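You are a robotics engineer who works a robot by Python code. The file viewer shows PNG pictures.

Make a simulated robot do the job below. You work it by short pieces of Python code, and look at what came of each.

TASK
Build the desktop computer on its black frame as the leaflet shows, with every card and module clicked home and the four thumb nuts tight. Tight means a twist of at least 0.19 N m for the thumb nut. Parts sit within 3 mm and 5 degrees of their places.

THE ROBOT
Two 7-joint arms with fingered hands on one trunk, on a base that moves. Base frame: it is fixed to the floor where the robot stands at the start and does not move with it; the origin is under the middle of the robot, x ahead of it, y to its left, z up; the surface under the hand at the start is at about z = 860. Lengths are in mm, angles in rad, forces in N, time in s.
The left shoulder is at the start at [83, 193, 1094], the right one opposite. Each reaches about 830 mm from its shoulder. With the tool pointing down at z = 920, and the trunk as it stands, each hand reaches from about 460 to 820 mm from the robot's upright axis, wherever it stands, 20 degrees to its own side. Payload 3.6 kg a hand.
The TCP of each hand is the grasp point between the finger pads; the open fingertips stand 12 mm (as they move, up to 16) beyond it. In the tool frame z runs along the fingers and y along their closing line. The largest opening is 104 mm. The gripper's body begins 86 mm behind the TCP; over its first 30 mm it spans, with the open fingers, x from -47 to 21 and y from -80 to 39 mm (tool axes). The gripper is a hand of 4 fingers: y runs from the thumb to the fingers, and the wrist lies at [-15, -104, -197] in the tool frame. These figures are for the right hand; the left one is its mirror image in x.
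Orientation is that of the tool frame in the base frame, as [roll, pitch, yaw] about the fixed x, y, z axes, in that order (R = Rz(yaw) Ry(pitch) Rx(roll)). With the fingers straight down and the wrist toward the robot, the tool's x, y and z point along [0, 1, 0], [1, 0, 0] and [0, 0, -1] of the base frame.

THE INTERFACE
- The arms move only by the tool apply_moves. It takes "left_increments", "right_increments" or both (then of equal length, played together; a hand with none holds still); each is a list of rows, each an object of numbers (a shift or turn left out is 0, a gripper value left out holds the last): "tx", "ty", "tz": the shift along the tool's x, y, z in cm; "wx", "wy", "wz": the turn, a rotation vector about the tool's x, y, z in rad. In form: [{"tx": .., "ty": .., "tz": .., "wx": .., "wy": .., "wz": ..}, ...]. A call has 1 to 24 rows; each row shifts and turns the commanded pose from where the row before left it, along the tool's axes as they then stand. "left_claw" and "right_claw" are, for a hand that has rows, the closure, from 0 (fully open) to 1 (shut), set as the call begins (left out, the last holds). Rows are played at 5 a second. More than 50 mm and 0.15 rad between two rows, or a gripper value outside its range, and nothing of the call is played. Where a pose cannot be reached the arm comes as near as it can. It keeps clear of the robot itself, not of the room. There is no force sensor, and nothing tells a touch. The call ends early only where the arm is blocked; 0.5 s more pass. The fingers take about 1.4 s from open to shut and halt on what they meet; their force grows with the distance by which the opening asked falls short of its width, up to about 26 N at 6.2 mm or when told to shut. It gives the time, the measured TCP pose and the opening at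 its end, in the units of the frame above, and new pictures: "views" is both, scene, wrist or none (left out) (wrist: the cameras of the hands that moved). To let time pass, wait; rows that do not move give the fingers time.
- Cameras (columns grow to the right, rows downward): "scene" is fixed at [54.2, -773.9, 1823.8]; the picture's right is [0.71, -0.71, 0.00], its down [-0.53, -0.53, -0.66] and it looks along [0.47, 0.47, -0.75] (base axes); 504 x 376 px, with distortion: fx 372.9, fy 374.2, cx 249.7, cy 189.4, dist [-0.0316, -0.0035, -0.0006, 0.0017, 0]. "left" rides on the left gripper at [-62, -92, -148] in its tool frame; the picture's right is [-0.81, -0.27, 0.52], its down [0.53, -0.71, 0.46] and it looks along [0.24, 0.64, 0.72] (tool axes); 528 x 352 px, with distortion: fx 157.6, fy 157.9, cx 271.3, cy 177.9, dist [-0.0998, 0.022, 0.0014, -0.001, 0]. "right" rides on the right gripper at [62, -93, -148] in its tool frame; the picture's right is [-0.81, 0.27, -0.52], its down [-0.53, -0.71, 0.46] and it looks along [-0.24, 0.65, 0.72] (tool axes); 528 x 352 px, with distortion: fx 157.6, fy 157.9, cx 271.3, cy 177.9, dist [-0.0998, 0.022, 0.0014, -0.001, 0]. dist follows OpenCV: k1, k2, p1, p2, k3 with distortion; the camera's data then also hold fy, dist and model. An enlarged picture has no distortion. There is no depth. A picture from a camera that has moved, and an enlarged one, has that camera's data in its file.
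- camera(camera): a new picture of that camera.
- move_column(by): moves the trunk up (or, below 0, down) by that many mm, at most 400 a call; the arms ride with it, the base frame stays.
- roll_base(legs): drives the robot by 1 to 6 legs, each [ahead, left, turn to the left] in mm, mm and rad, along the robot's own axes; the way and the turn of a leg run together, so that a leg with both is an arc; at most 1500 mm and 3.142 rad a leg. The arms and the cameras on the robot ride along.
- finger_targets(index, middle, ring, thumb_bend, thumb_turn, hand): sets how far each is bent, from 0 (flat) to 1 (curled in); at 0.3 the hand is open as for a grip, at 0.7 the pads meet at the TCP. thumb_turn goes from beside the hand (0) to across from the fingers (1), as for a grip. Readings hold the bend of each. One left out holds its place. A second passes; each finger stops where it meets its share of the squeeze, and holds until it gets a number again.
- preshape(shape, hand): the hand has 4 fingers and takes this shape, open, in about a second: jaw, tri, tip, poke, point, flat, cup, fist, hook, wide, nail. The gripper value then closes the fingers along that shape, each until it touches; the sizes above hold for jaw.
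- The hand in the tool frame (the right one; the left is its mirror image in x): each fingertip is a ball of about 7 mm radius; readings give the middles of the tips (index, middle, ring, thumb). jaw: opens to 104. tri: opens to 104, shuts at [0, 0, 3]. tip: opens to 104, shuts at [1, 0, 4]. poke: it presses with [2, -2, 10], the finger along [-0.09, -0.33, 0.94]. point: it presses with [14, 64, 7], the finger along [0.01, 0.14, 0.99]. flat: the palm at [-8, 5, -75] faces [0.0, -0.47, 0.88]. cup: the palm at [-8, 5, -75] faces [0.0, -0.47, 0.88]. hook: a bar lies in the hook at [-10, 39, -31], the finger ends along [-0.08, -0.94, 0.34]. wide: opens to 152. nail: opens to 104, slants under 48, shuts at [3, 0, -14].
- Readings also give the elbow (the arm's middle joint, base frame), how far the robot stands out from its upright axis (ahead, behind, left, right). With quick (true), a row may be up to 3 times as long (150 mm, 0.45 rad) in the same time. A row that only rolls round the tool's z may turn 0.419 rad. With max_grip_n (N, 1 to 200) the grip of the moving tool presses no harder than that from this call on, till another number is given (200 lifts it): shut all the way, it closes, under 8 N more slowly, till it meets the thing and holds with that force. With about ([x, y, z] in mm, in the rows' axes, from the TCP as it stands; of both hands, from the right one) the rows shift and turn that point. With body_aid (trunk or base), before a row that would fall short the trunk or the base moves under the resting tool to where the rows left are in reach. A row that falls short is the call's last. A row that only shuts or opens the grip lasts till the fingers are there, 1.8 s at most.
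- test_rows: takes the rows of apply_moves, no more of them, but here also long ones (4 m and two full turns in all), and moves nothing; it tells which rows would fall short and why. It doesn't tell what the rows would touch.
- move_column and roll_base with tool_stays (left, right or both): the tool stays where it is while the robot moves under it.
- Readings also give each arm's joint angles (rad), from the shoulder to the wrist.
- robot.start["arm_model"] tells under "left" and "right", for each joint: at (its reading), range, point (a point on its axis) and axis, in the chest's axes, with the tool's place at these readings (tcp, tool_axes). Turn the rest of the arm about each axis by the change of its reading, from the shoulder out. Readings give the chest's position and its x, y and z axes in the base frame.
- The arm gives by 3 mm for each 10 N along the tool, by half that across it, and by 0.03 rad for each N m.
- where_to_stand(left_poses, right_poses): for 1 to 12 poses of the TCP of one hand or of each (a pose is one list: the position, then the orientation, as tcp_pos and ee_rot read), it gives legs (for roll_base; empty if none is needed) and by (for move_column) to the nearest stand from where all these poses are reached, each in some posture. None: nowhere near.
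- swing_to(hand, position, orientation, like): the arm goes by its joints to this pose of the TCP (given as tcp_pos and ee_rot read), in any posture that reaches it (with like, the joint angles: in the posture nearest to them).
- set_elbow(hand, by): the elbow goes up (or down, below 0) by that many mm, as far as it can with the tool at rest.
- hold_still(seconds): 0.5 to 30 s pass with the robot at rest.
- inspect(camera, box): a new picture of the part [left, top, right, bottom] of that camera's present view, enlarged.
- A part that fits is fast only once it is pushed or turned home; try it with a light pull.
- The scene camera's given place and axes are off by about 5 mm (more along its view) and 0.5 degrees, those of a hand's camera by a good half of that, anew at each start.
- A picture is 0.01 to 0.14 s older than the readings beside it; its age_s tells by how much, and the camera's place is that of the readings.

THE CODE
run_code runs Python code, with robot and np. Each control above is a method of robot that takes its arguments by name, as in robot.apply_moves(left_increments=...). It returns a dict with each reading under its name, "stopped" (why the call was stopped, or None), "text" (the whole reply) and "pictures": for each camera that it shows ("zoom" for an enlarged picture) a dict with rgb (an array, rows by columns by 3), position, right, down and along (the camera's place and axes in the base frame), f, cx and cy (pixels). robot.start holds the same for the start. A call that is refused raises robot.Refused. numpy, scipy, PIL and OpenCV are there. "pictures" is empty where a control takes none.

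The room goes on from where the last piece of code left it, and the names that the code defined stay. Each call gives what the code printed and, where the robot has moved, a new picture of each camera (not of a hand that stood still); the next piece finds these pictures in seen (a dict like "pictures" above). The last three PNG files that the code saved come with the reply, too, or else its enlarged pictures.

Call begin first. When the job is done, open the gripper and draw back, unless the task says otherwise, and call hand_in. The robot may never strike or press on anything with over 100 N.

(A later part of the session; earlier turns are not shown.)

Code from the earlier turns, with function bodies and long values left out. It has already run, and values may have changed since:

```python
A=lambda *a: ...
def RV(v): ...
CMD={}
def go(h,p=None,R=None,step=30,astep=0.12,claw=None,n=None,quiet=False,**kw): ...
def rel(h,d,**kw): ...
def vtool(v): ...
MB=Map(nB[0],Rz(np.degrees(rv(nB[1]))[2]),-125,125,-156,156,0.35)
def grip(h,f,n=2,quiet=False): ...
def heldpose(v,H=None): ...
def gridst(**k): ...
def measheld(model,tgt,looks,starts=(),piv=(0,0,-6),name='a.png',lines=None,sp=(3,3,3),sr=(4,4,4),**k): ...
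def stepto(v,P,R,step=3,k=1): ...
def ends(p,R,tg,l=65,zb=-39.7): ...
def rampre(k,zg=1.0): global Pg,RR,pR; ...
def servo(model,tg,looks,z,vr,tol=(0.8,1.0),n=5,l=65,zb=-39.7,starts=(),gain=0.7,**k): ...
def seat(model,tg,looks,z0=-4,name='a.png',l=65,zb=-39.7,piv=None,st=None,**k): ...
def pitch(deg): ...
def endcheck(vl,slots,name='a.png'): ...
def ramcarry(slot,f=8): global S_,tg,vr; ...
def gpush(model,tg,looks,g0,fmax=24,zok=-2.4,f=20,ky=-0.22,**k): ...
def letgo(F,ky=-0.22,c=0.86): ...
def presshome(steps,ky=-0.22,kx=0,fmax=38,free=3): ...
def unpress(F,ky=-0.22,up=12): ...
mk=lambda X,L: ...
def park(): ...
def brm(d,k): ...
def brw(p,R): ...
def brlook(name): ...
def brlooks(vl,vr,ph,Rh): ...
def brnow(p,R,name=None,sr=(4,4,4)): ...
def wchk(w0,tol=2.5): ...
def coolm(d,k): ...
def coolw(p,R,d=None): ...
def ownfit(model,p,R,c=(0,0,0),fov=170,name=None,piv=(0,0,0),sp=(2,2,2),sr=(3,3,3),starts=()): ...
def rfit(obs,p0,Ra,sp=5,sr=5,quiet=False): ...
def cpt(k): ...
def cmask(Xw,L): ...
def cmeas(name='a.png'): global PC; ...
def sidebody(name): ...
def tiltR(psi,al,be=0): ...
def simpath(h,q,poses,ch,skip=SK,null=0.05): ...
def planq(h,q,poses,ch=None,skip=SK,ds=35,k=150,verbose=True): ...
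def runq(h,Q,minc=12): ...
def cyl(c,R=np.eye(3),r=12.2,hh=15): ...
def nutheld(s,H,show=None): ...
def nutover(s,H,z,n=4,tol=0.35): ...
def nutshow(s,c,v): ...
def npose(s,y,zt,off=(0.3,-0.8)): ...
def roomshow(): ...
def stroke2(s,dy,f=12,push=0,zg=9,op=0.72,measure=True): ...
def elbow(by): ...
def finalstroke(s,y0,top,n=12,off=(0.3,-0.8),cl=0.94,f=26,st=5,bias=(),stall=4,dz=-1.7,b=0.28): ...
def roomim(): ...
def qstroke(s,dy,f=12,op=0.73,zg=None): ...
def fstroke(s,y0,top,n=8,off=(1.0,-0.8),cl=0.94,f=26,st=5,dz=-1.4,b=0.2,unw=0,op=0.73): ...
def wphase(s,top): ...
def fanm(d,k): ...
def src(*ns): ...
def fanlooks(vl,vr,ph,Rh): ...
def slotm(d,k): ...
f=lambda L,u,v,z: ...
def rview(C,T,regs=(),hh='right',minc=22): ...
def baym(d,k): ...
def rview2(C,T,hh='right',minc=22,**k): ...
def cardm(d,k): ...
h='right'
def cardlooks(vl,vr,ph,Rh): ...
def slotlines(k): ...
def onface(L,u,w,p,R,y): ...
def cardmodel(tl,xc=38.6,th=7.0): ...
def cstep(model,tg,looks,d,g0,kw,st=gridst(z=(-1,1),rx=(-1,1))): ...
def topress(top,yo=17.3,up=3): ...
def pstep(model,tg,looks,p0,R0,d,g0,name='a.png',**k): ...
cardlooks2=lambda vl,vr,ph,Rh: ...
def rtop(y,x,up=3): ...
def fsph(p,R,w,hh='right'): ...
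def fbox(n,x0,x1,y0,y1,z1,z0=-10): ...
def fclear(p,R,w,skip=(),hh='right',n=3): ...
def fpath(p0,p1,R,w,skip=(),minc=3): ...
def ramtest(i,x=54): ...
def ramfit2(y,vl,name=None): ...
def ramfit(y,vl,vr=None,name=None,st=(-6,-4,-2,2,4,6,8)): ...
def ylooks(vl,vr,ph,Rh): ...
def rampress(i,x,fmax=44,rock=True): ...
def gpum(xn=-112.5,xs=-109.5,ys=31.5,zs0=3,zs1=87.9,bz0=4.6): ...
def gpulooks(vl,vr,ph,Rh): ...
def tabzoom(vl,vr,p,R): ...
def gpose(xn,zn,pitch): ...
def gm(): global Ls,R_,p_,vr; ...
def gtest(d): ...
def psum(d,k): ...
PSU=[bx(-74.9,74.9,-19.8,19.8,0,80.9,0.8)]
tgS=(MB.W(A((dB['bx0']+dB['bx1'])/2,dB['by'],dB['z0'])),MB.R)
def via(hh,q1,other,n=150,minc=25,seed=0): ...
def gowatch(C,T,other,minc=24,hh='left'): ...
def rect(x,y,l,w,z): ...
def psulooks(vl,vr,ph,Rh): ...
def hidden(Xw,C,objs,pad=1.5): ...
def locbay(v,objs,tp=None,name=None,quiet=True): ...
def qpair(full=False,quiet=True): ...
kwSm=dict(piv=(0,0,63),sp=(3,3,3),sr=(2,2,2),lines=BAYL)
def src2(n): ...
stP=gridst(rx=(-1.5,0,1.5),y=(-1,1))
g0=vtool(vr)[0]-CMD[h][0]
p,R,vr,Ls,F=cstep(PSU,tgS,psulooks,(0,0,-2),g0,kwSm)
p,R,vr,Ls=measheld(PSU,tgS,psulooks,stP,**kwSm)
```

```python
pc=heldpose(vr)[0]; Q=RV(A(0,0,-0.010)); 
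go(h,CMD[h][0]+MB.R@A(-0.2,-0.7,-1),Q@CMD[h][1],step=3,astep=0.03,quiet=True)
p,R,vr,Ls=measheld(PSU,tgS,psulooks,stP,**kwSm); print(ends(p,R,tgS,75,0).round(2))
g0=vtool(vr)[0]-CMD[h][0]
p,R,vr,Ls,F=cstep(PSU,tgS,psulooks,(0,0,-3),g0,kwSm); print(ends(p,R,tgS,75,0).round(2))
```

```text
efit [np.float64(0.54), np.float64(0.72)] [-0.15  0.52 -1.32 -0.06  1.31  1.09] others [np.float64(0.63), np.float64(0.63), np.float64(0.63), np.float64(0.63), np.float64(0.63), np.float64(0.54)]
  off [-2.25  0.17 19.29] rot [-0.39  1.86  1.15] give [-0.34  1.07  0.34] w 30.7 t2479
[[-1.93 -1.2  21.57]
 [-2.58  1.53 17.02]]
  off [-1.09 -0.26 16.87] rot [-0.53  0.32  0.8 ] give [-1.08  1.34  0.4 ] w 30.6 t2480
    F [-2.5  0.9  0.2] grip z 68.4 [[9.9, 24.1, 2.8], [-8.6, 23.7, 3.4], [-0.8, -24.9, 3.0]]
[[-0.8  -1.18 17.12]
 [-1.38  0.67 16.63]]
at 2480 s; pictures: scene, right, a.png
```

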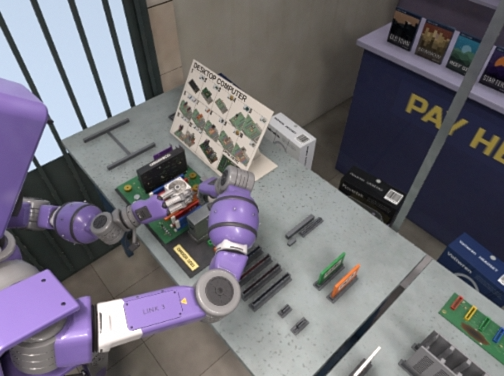

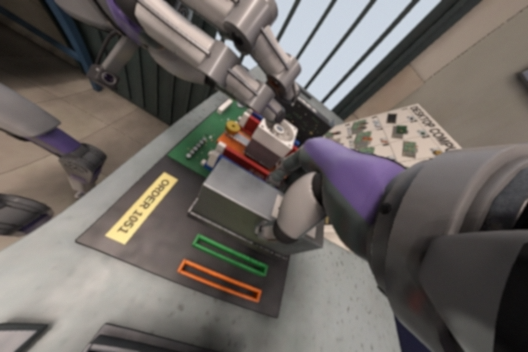

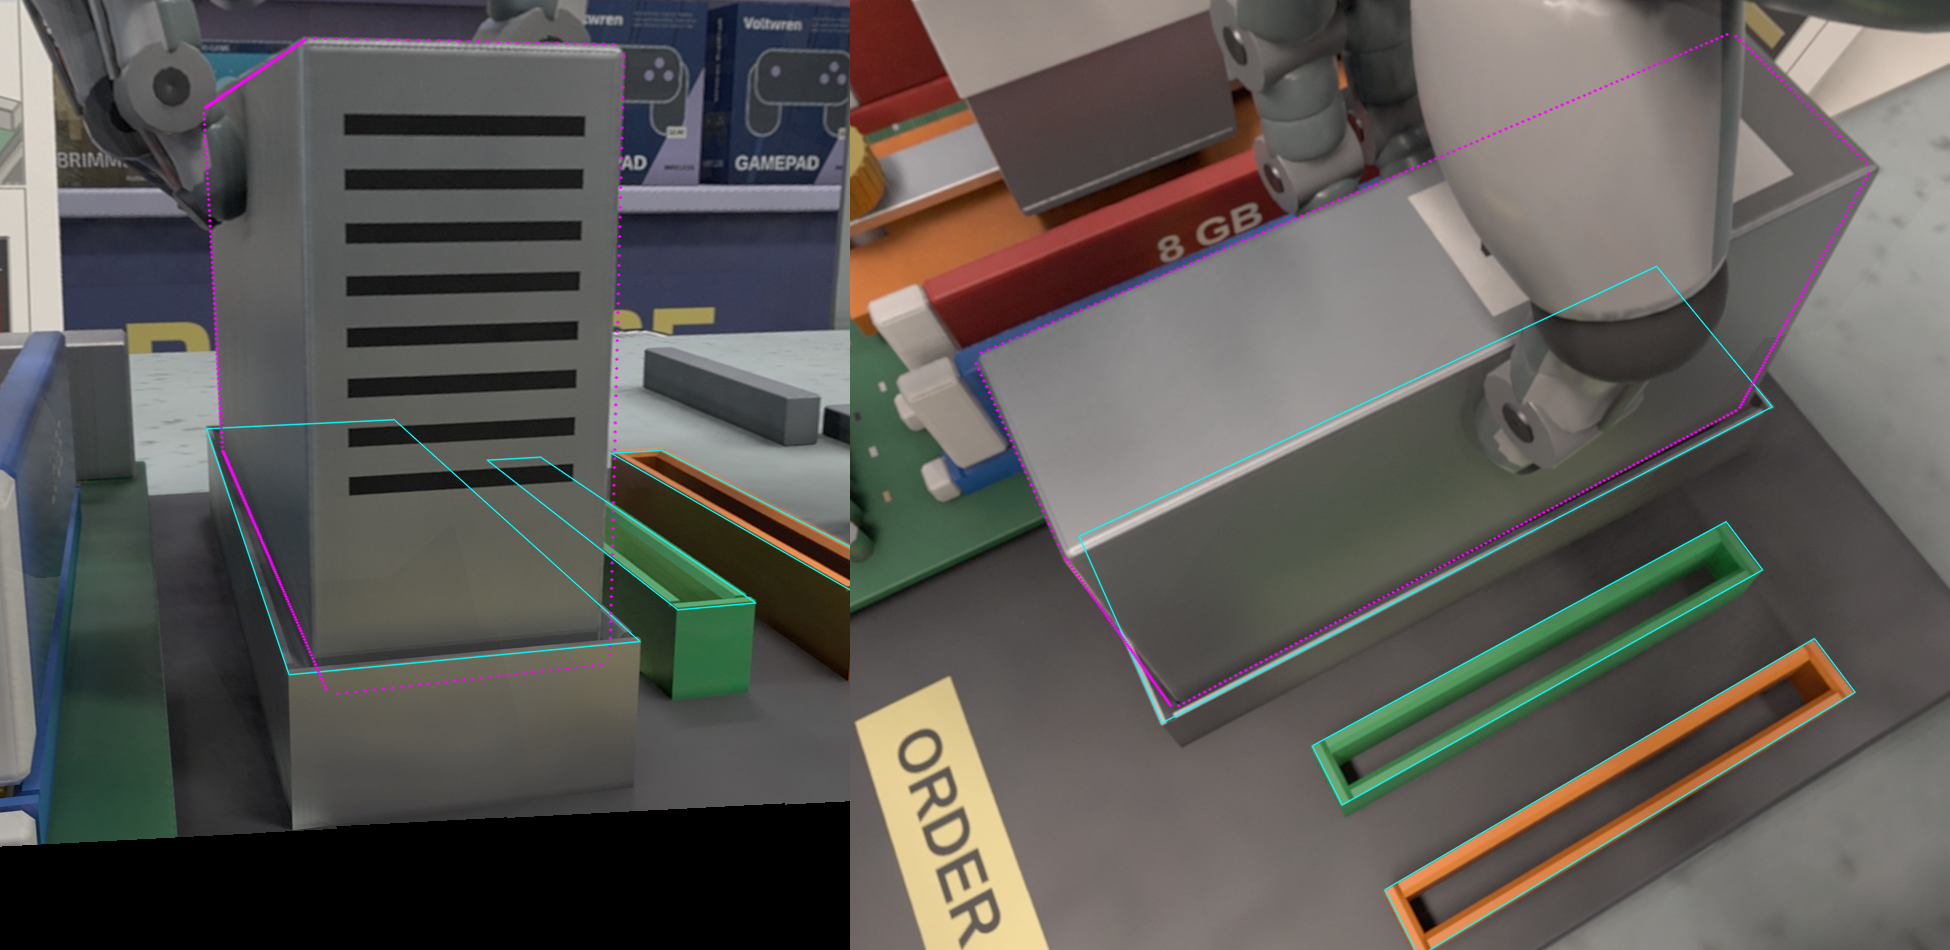

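```python
def mrim(zr):
    def mk(Xw,L): return (Xw[:,2]-MB.p[2])>zr
    return mk
kwS2=dict(kwSm); kwS2['mask']=mrim(13.0); kwS2['sr']=(1.5,1.5,1)
for i in range(4):
    p,R,vr,Ls,F=cstep(PSU,tgS,psulooks,(0,0,-3),g0,kwS2)
    if F>8: break
```

```text
off [-0.7   0.62 15.63] rot [ 0.56 -1.34  0.6 ] give [-2.34  1.07  1.92] w 30.7 t2480
    F [-6.7 -0.   5.2] grip z 68.2 [[9.9, 24.1, 2.8], [-8.6, 23.7, 3.4], [-0.8, -24.9, 3.0]]
  off [-0.73 -0.14 11.12] rot [0.54 0.2  0.36] give [-0.81  0.18  0.65] w 30.8 t2481
    F [-1.6 -3.   1. ] grip z 68.4 [[8.9, 23.6, 4.3], [-8.6, 23.7, 3.4], [-0.8, -24.9, 3.0]]
  off [-0.39  0.25  7.84] rot [ 0.9   0.36 -0.01] give [-0.2   0.61 -0.31] w 30.9 t2482
    F [ 0.4 -1.5 -2.2] grip z 67.7 [[8.9, 23.6, 4.3], [-8.5, 23.5, 3.1], [-0.8, -24.9, 3.0]]
  off [-1.7   0.    4.94] rot [ 0.31  0.2  -0.06] give [-1.58  0.49  0.7 ] w 30.9 t2482
    F [-4.2 -1.9  1.2] grip z 68.6 [[8.9, 23.6, 4.3], [-8.5, 23.5, 3.1], [-0.8, -24.9, 3.0]]
at 2482 s; pictures: scene, right, a.png
```

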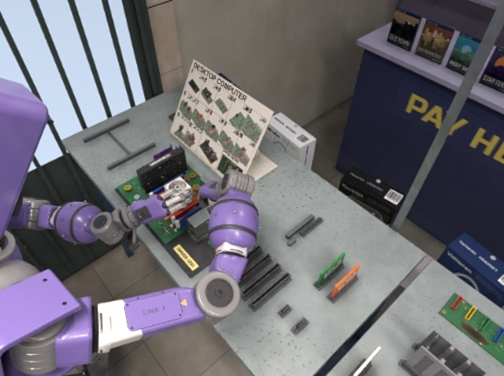

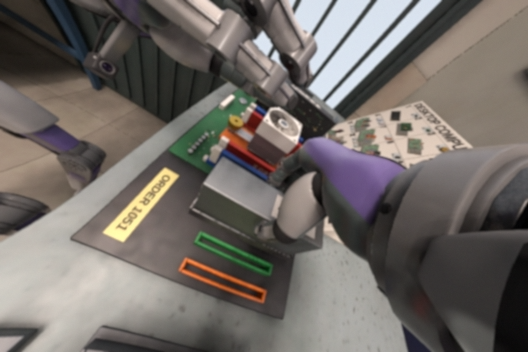

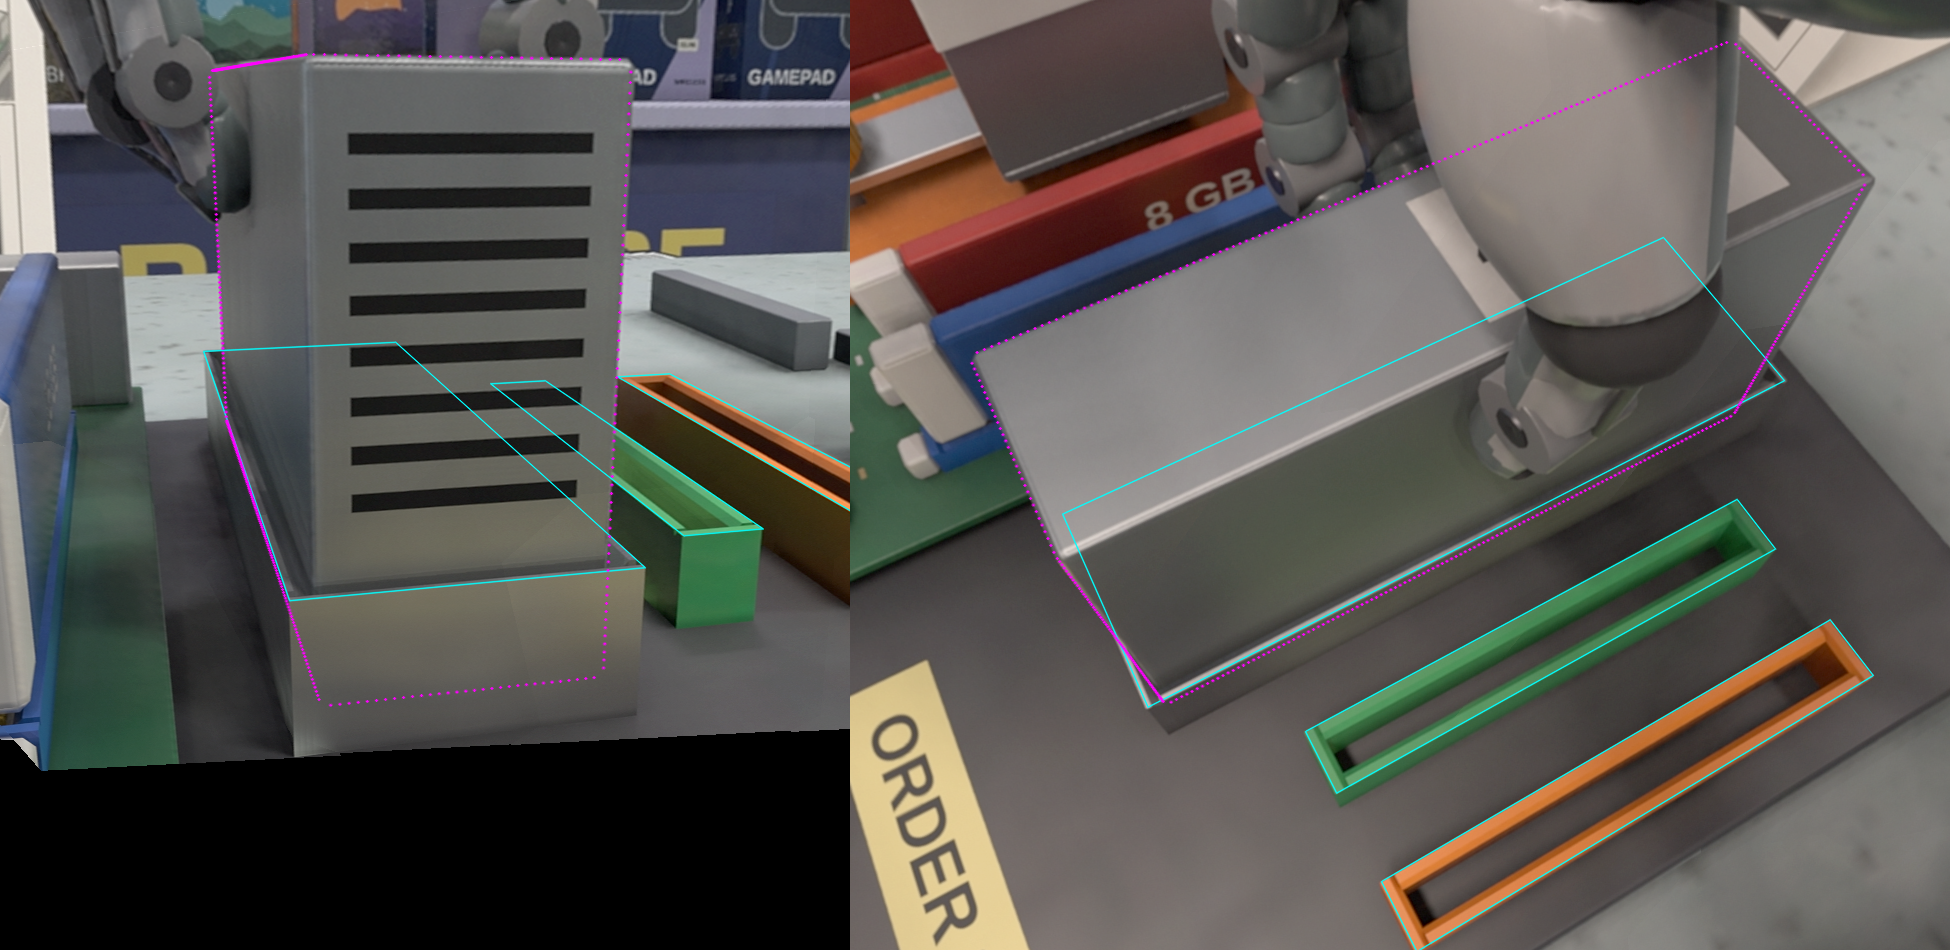

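```python
for i in range(6):
    p,R,vr,Ls,F=cstep(PSU,tgS,psulooks,(0,0,-2),g0,kwS2)
    if F>13: break
```

```text
off [-1.22  0.14  2.78] rot [0.73 0.33 0.02] give [-1.    0.52  0.07] w 30.9 t2483
    F [-2.2 -1.9 -0.9] grip z 68.2 [[8.9, 23.6, 4.3], [-8.5, 23.5, 3.1], [-0.8, -24.9, 3.0]]
  off [-0.81  0.33  0.99] rot [1.08 0.55 0.57] give [-0.61  0.48  0.13] w 30.9 t2483
    F [-0.9 -2.  -0.7] grip z 68.0 [[8.9, 23.6, 4.3], [-8.5, 23.5, 3.1], [-0.8, -24.9, 3.0]]
  off [-0.54 -0.7   0.47] rot [0.56 0.06 0.16] give [-1.07  0.62  0.74] w 30.9 t2484
    F [-2.4 -1.5  1.3] grip z 67.1 [[8.9, 23.6, 4.3], [-8.5, 23.5, 3.1], [-0.8, -24.9, 3.0]]
  off [-0.74 -0.65  0.48] rot [0.33 0.1  0.11] give [-1.11  0.84  2.78] w 30.9 t2485
    F [-2.6 -0.8  8.1] grip z 67.2 [[8.9, 23.6, 4.3], [-8.5, 23.5, 3.1], [-0.8, -24.9, 3.0]]
  off [-1.   -0.47  0.47] rot [0.27 0.12 0.24] give [-1.38  0.91  4.63] w 31.0 t2485
    F [-3.5 -0.5 14.3] grip z 67.0 [[8.9, 23.6, 4.3], [-8.5, 23.5, 3.1], [-0.8, -24.9, 3.0]]
at 2485 s; pictures: scene, right, a.png
```

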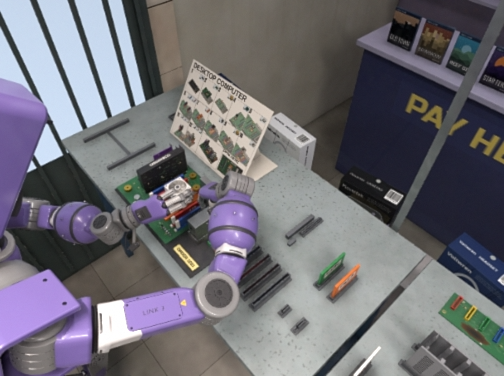

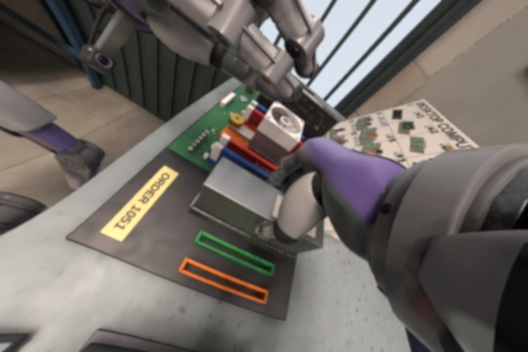

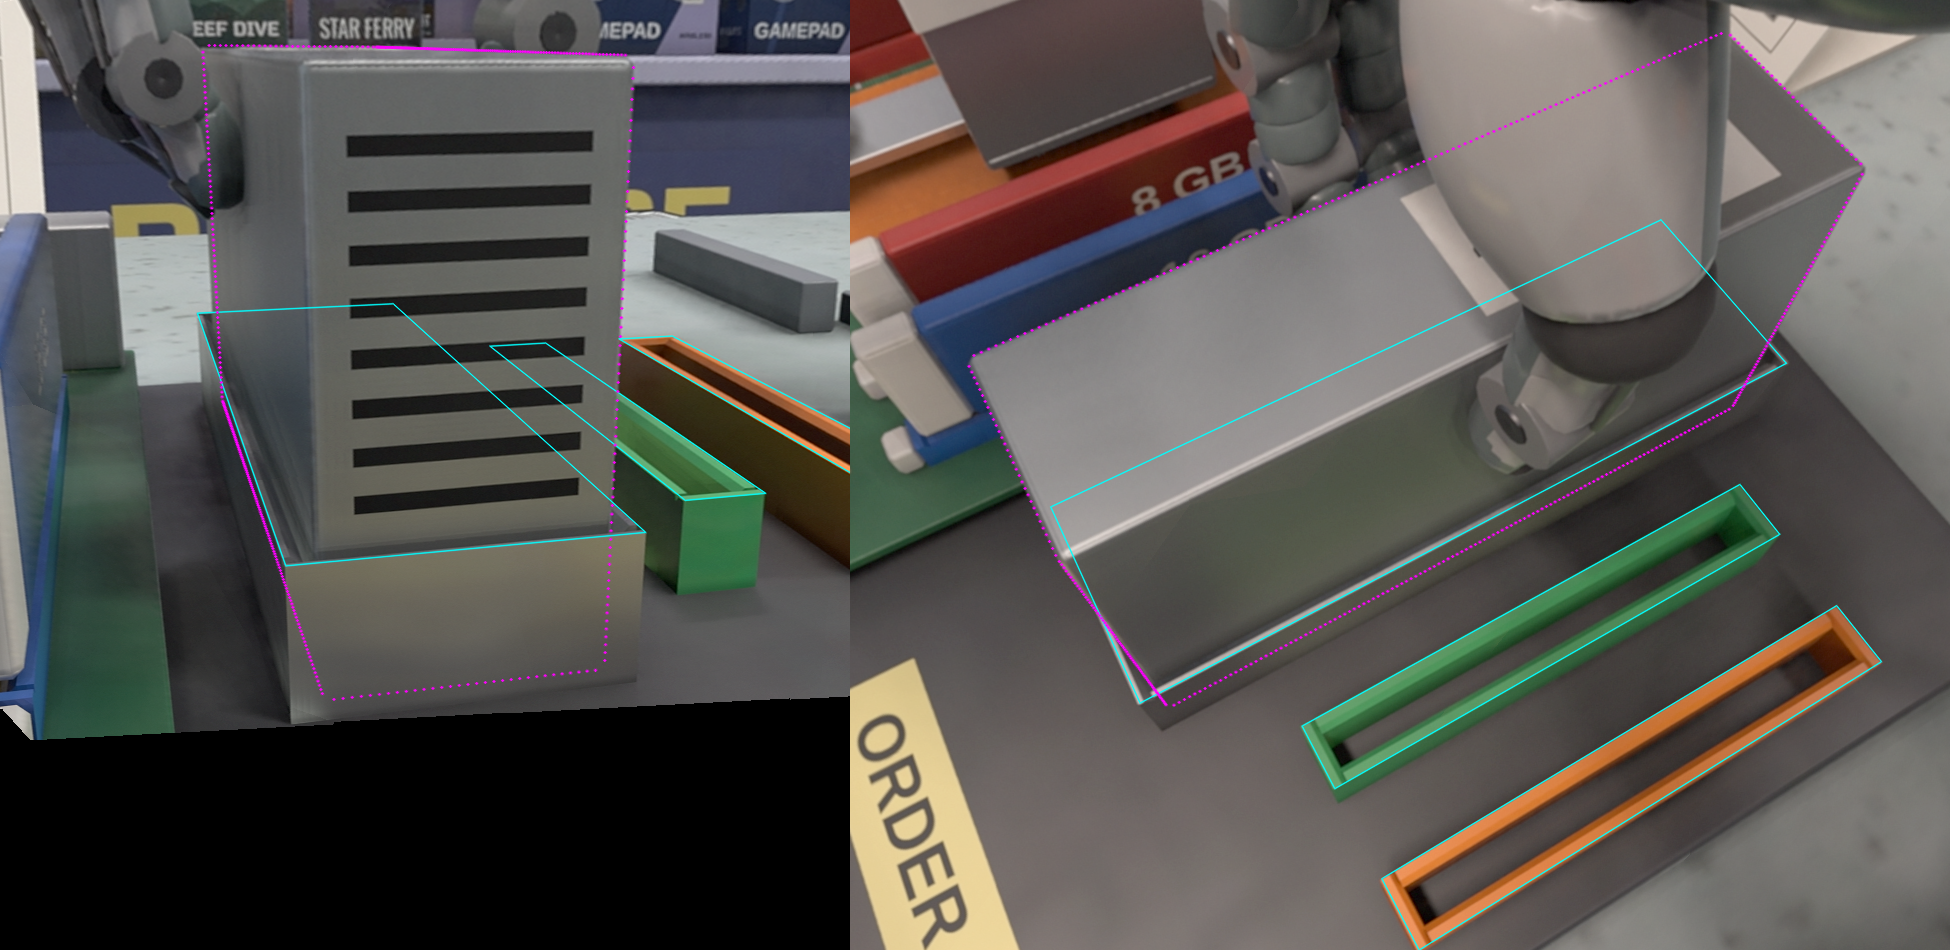

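```python
for i in range(2):
    p,R,vr,Ls,F=cstep(PSU,tgS,psulooks,(0,-0.3,-2),g0,kwS2)
print('pull')
p,R,vr,Ls,F=cstep(PSU,tgS,psulooks,(0,0.6,7),g0,kwS2)
for i in range(3):
    p,R,vr,Ls,F=cstep(PSU,tgS,psulooks,(0,0,1.5),g0,kwS2)
    if F<-9 or (tgS[1].T@(p-tgS[0]))[2]>2: break
```

```text
off [-1.14 -0.47  0.48] rot [0.28 0.16 0.21] give [-1.46  1.22  6.62] w 31.0 t2486
    F [-3.7  0.5 20.9] grip z 67.0 [[8.9, 23.6, 4.3], [-8.5, 23.5, 3.1], [-0.8, -24.9, 3.0]]
  off [-1.02 -0.57  0.54] rot [0.34 0.08 0.16] give [-1.43  1.53  8.19] w 31.2 t2486
    F [-3.6  1.5 26.2] grip z 66.5 [[8.9, 23.6, 4.3], [-8.5, 23.5, 3.1], [-0.8, -24.9, 3.0]]
pull
  off [-1.12 -0.64  0.52] rot [0.37 0.13 0.1 ] give [-1.42  0.97  1.9 ] w 31.2 t2486
    F [-3.6 -0.4  5.2] grip z 67.3 [[8.9, 23.6, 4.3], [-8.5, 23.5, 3.1], [0.5, -25.8, 3.6]]
  off [-1.86  0.42  0.41] rot [1.07 0.58 0.55] give [-1.45  0.74  0.99] w 31.2 t2487
    F [-3.7 -1.1  2.1] grip z 68.0 [[8.9, 23.6, 4.3], [-8.5, 23.5, 3.1], [0.5, -25.8, 3.6]]
  off [-1.9   1.06  1.12] rot [1.66 0.6  0.35] give [-1.31  0.87  0.41] w 31.1 t2487
    F [-3.2 -0.7  0.2] grip z 68.2 [[8.9, 23.6, 4.3], [-8.5, 23.5, 3.1], [0.5, -25.8, 3.6]]
  off [-1.33  0.45  2.25] rot [0.88 0.43 0.38] give [-0.8   0.76  0.34] w 31.1 t2488
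    F [-1.6 -1.1  0. ] grip z 68.5 [[8.9, 23.6, 4.3], [-8.5, 23.5, 3.1], [0.5, -25.8, 3.6]]
at 2488 s; pictures: scene, right, a.png
```

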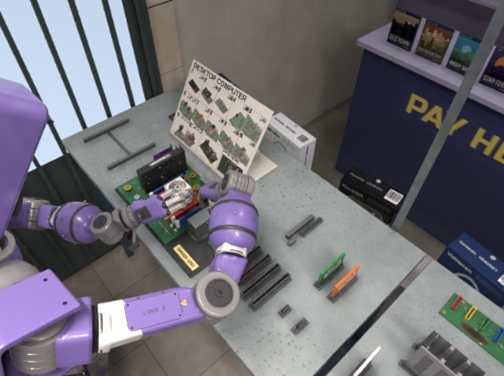

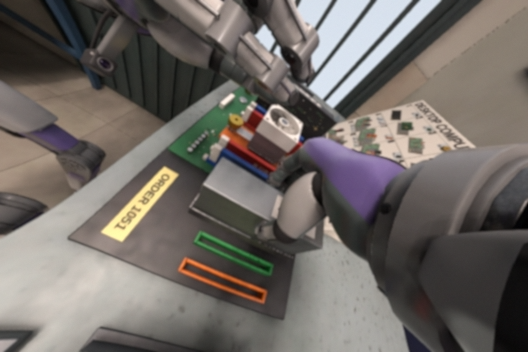

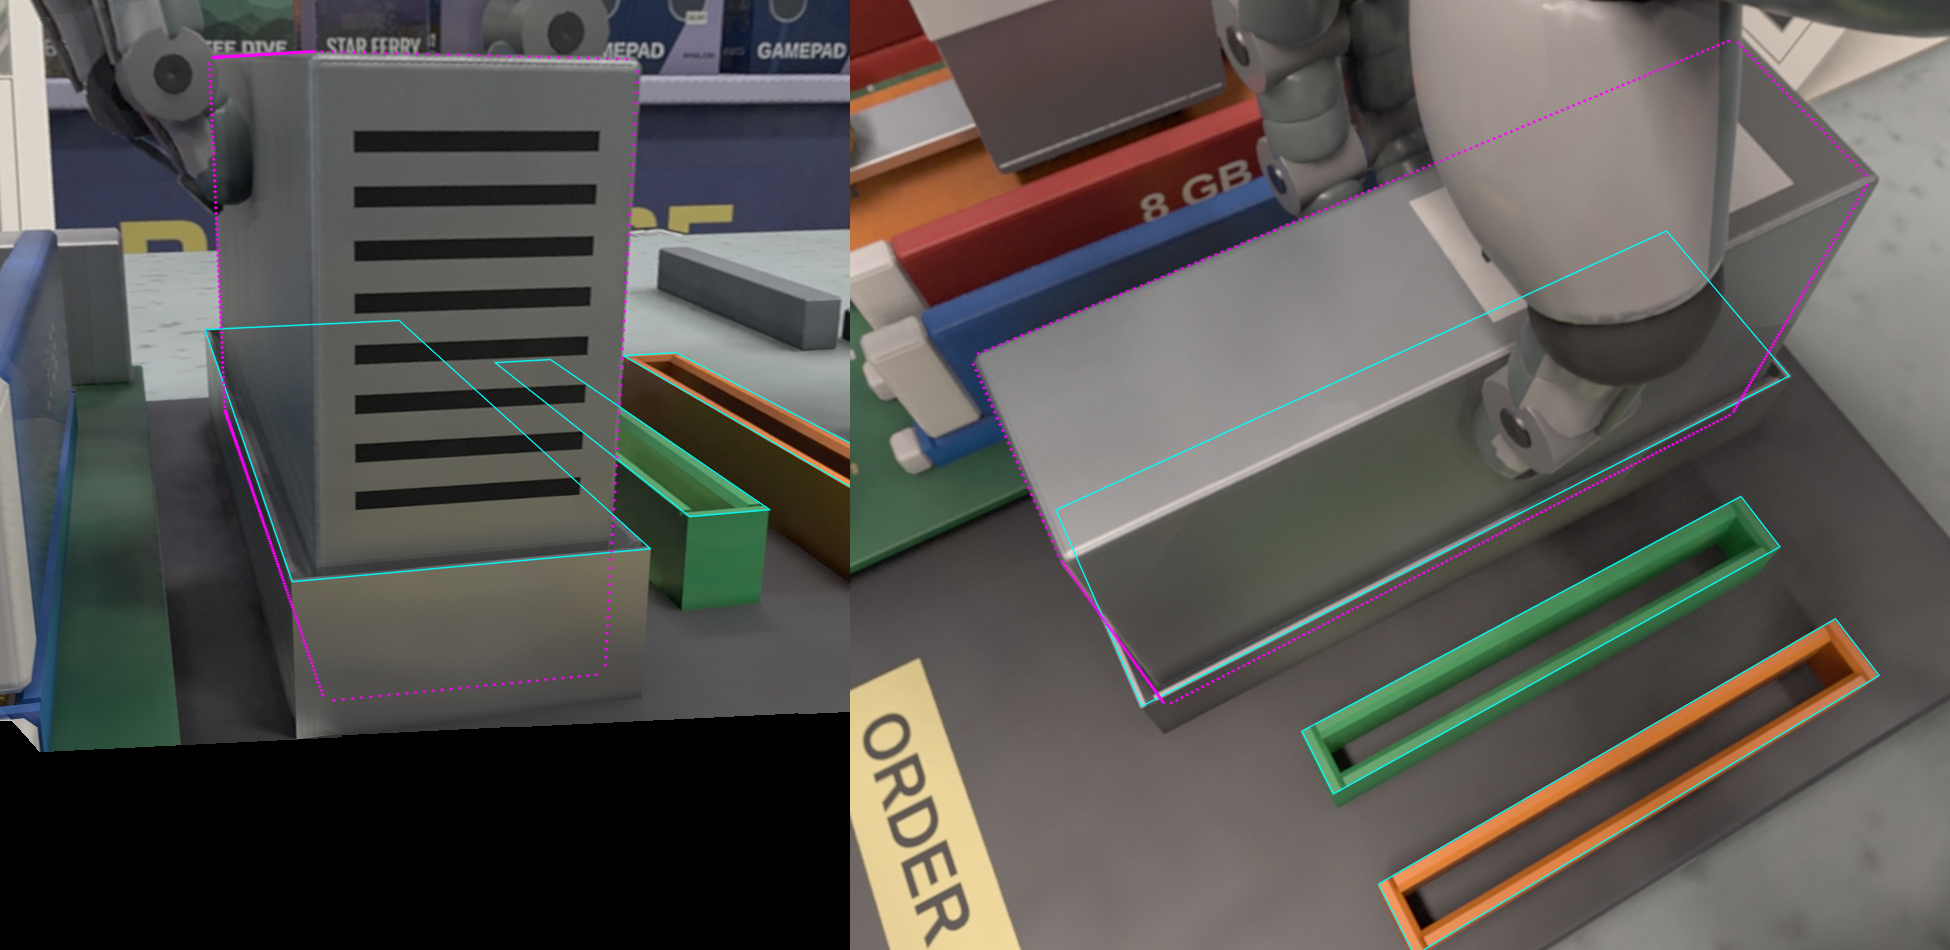

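```python
grip(h,26,n=2)
p,R,vr,Ls,F=cstep(PSU,tgS,psulooks,(0.8,0,-5),g0,kwS2)
tot=0
for i in range(6):
    p,R,vr,Ls,F=cstep(PSU,tgS,psulooks,(0,-0.3,-2.5),g0,kwS2); tot+=2.5
    if F>44: break
print(tot)
```

```text
right claw 1.0 w 29.8 [[8.9, 23.6, 4.3], [-10.0, 23.5, 3.9], [-25.7, -3.4, -65.7], [-0.7, -25.2, 2.8]] [0.56, 0.57, 1.0, 0.57, 1.0] 
  off [-0.82 -0.29  0.51] rot [ 0.48  0.12 -0.34] give [-1.45  0.84  2.44] w 29.8 t2489
    F [-3.7 -0.8  7. ] grip z 67.3 [[8.9, 23.6, 4.3], [-10.0, 23.5, 3.9], [-0.7, -25.2, 2.8]]
  off [-0.67 -0.55  0.54] rot [ 0.38  0.07 -0.44] give [-1.3   1.16  4.46] w 30.1 t2490
    F [-3.2  0.3 13.7] grip z 66.8 [[8.9, 23.6, 4.3], [-10.0, 23.5, 3.9], [-0.7, -25.2, 2.8]]
  off [-0.88 -0.5   0.64] rot [ 0.45  0.13 -0.43] give [-1.46  1.46  6.86] w 30.4 t2490
    F [-3.7  1.3 21.7] grip z 66.6 [[8.9, 23.6, 4.3], [-10.0, 23.5, 3.9], [-0.7, -25.2, 2.8]]
  off [-0.65 -0.66  0.47] rot [ 0.38  0.01 -0.43] give [-1.27  2.03  8.67] w 30.4 t2491
    F [-3.1  3.2 27.8] grip z 66.1 [[8.9, 23.6, 4.3], [-9.6, 23.4, 2.9], [-0.7, -25.2, 2.8]]
  off [-0.49 -0.7   0.39] rot [ 0.34 -0.09 -0.5 ] give [-1.19  2.22 10.83] w 30.3 t2491
    F [-2.9  3.8 35. ] grip z 65.8 [[8.9, 23.6, 4.3], [-9.6, 23.4, 2.9], [-0.7, -25.2, 2.8]]
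  off [-0.45 -0.67  0.42] rot [ 0.37 -0.12 -0.48] give [-1.18  2.45 13.18] w 30.3 t2492
    F [-2.8  4.6 42.8] grip z 65.6 [[8.9, 23.6, 4.3], [-9.6, 23.4, 2.9], [-0.7, -25.2, 2.8]]
  off [-0.46 -0.71  0.45] rot [ 0.44 -0.04 -0.48] give [-1.02  2.92 14.99] w 30.9 t2492
    F [-2.3  6.2 48.8] grip z 64.9 [[8.9, 23.6, 4.3], [-9.6, 23.4, 2.9], [-0.7, -25.2, 2.8]]
15.0
at 2492 s; pictures: scene, right, a.png
```

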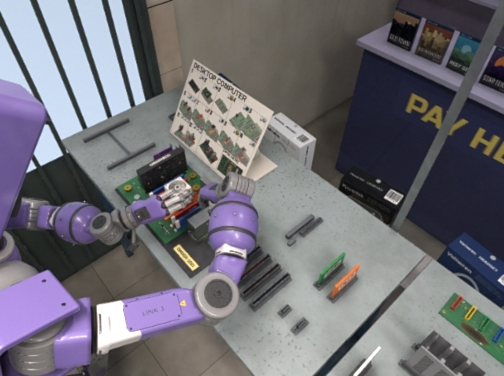

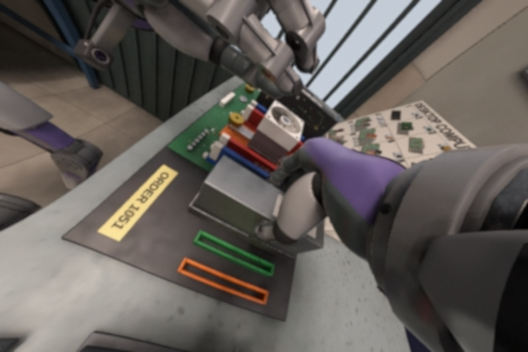

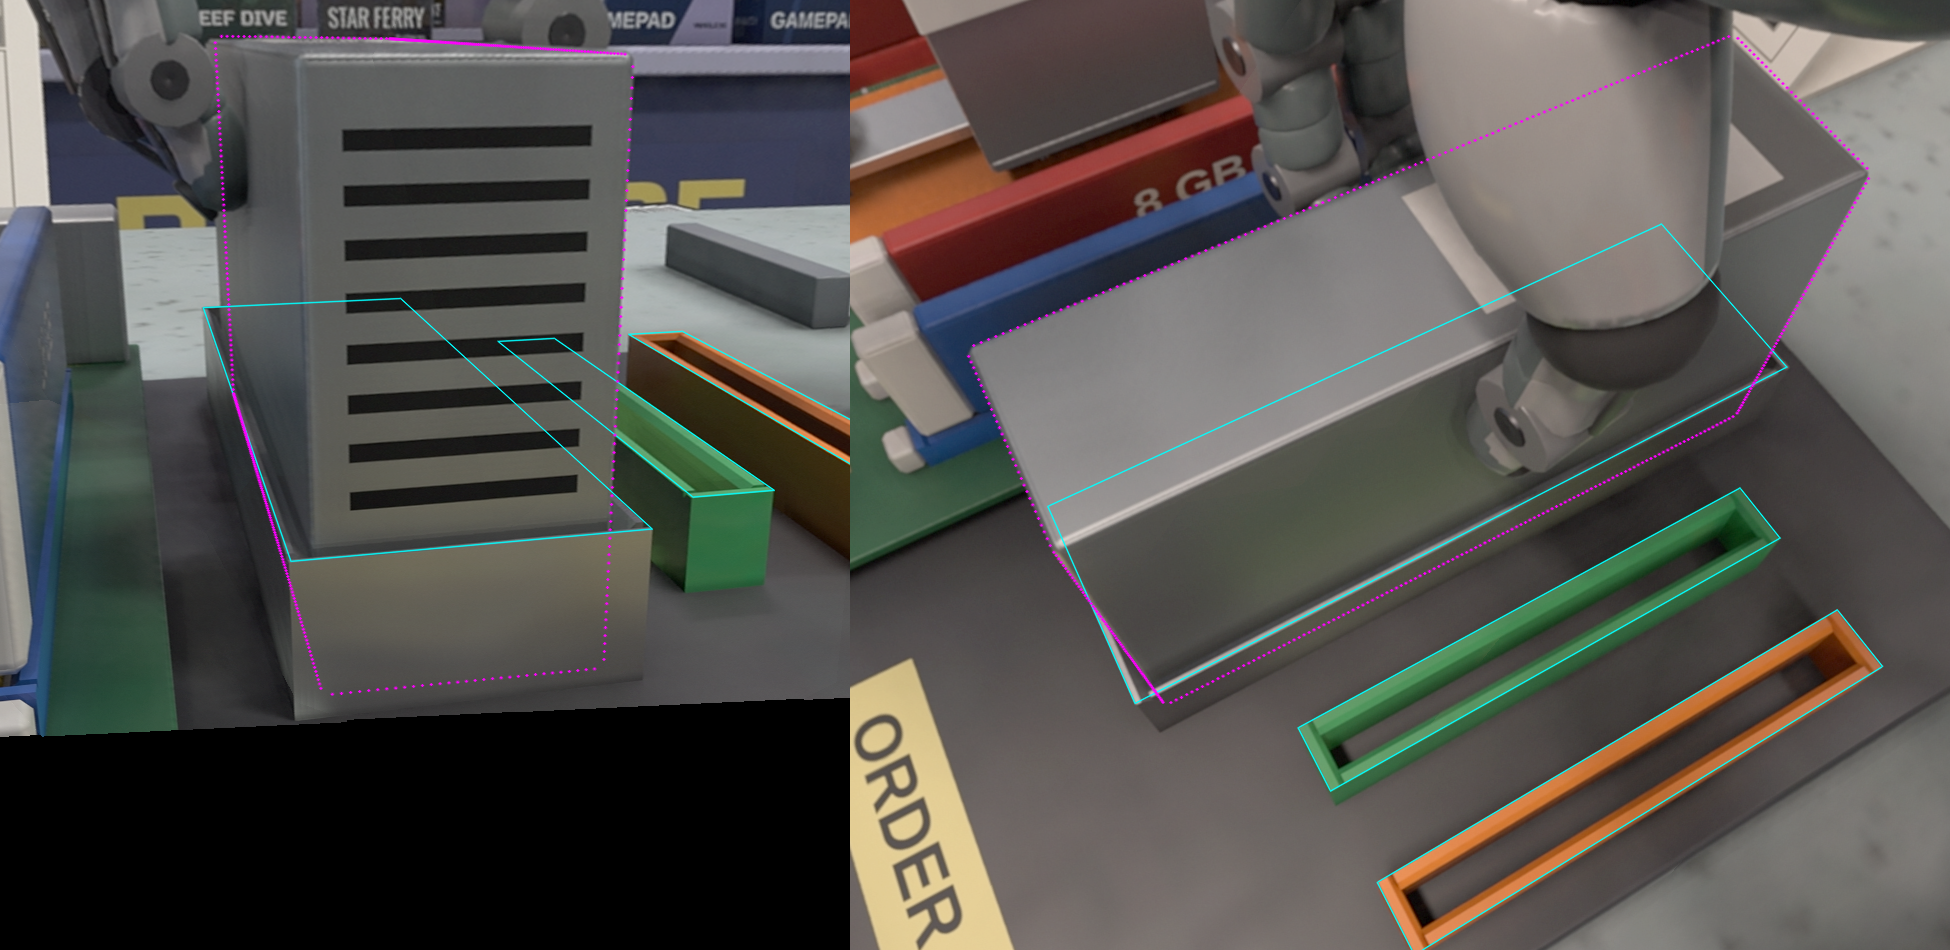

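```python
rel(h,MB.R@A(0,0.9,7),n=2,quiet=True)
p,R,vr,Ls,F=cstep(PSU,tgS,psulooks,(0,0.9,7),g0,kwS2)
for i in range(5):
    p,R,vr,Ls,F=cstep(PSU,tgS,psulooks,(0,0,1.5),g0,kwS2)
    if F<-9 or (tgS[1].T@(p-tgS[0]))[2]>1.6: break
```

```text
off [-0.98 -0.49  0.61] rot [ 0.45  0.12 -0.43] give [-1.46  1.16  2.52] w 30.8 t2493
    F [-3.8  0.3  7.3] grip z 66.3 [[8.9, 23.6, 4.3], [-9.6, 23.4, 2.9], [-0.7, -25.2, 2.8]]
  off [-1.99  0.77  0.21] rot [1.29 0.92 0.04] give [-1.5   1.07  1.18] w 30.8 t2493
    F [-3.9 -0.   2.8] grip z 66.9 [[8.9, 23.6, 4.3], [-9.6, 23.4, 2.9], [-0.7, -25.2, 2.8]]
  off [-1.85 -0.05  0.62] rot [0.44 0.99 0.37] give [-1.3   0.82  0.74] w 30.7 t2494
    F [-3.2 -0.9  1.3] grip z 67.5 [[8.9, 23.6, 4.3], [-9.1, 23.6, 4.1], [-0.7, -25.2, 2.8]]
  off [-2.62  0.35  2.01] rot [0.17 1.34 0.34] give [-1.6   1.42  0.84] w 30.7 t2494
    F [-4.2  1.2  1.6] grip z 67.7 [[8.9, 23.6, 4.3], [-9.1, 23.6, 4.1], [-0.7, -25.2, 2.8]]
at 2494 s; pictures: scene, right, a.png
```

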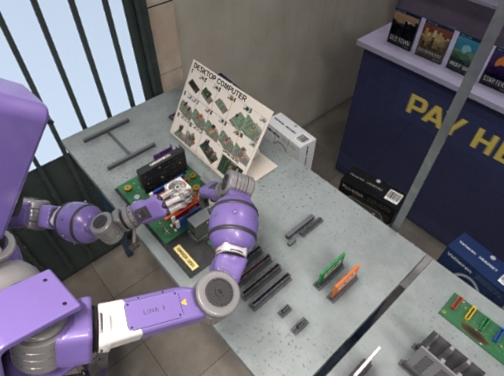

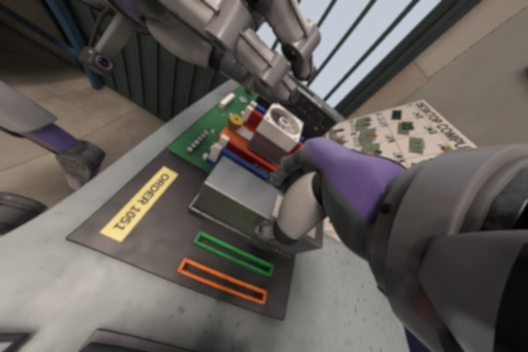

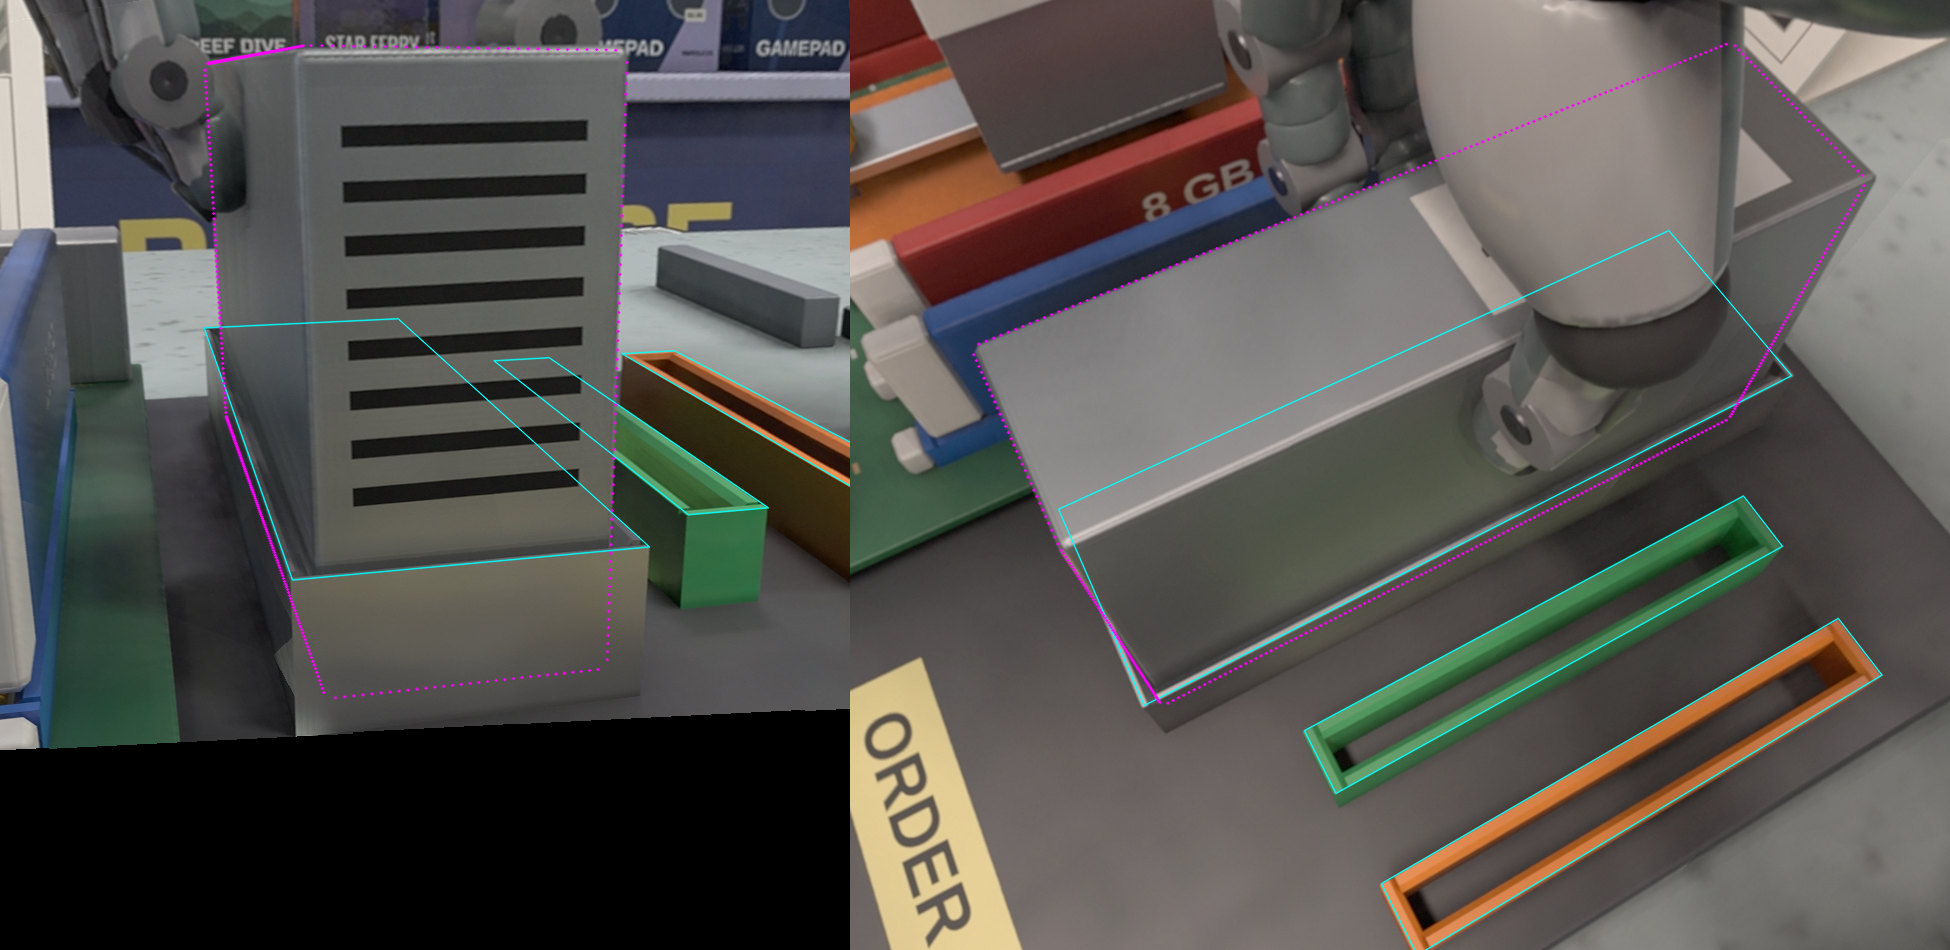

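```python
p,R,vr,Ls,F=cstep(PSU,tgS,psulooks,(1.2,-0.4,-3),g0,kwS2)
p,R,vr,Ls,F=cstep(PSU,tgS,psulooks,(0,0,-1.5),g0,kwS2)
print(fclear(*vtool(vr),52,n=2))
```

```text
off [-2.22  0.75 -0.2 ] rot [0.72 1.4  0.38] give [-2.16  1.94  1.36] w 30.6 t2495
    F [-6.1  2.9  3.4] grip z 67.4 [[8.9, 23.6, 4.3], [-9.1, 23.6, 4.1], [-0.7, -25.2, 2.8]]
  off [-2.13  0.75 -0.17] rot [0.99 1.37 0.41] give [-2.14  1.75  2.57] w 30.6 t2495
    F [-6.   2.3  7.4] grip z 67.1 [[8.9, 23.6, 4.3], [-9.1, 23.6, 4.1], [-0.7, -25.2, 2.8]]
[(16.1, 'ram3'), (34.6, 'ram2')]
at 2495 s; pictures: scene, a.png
```

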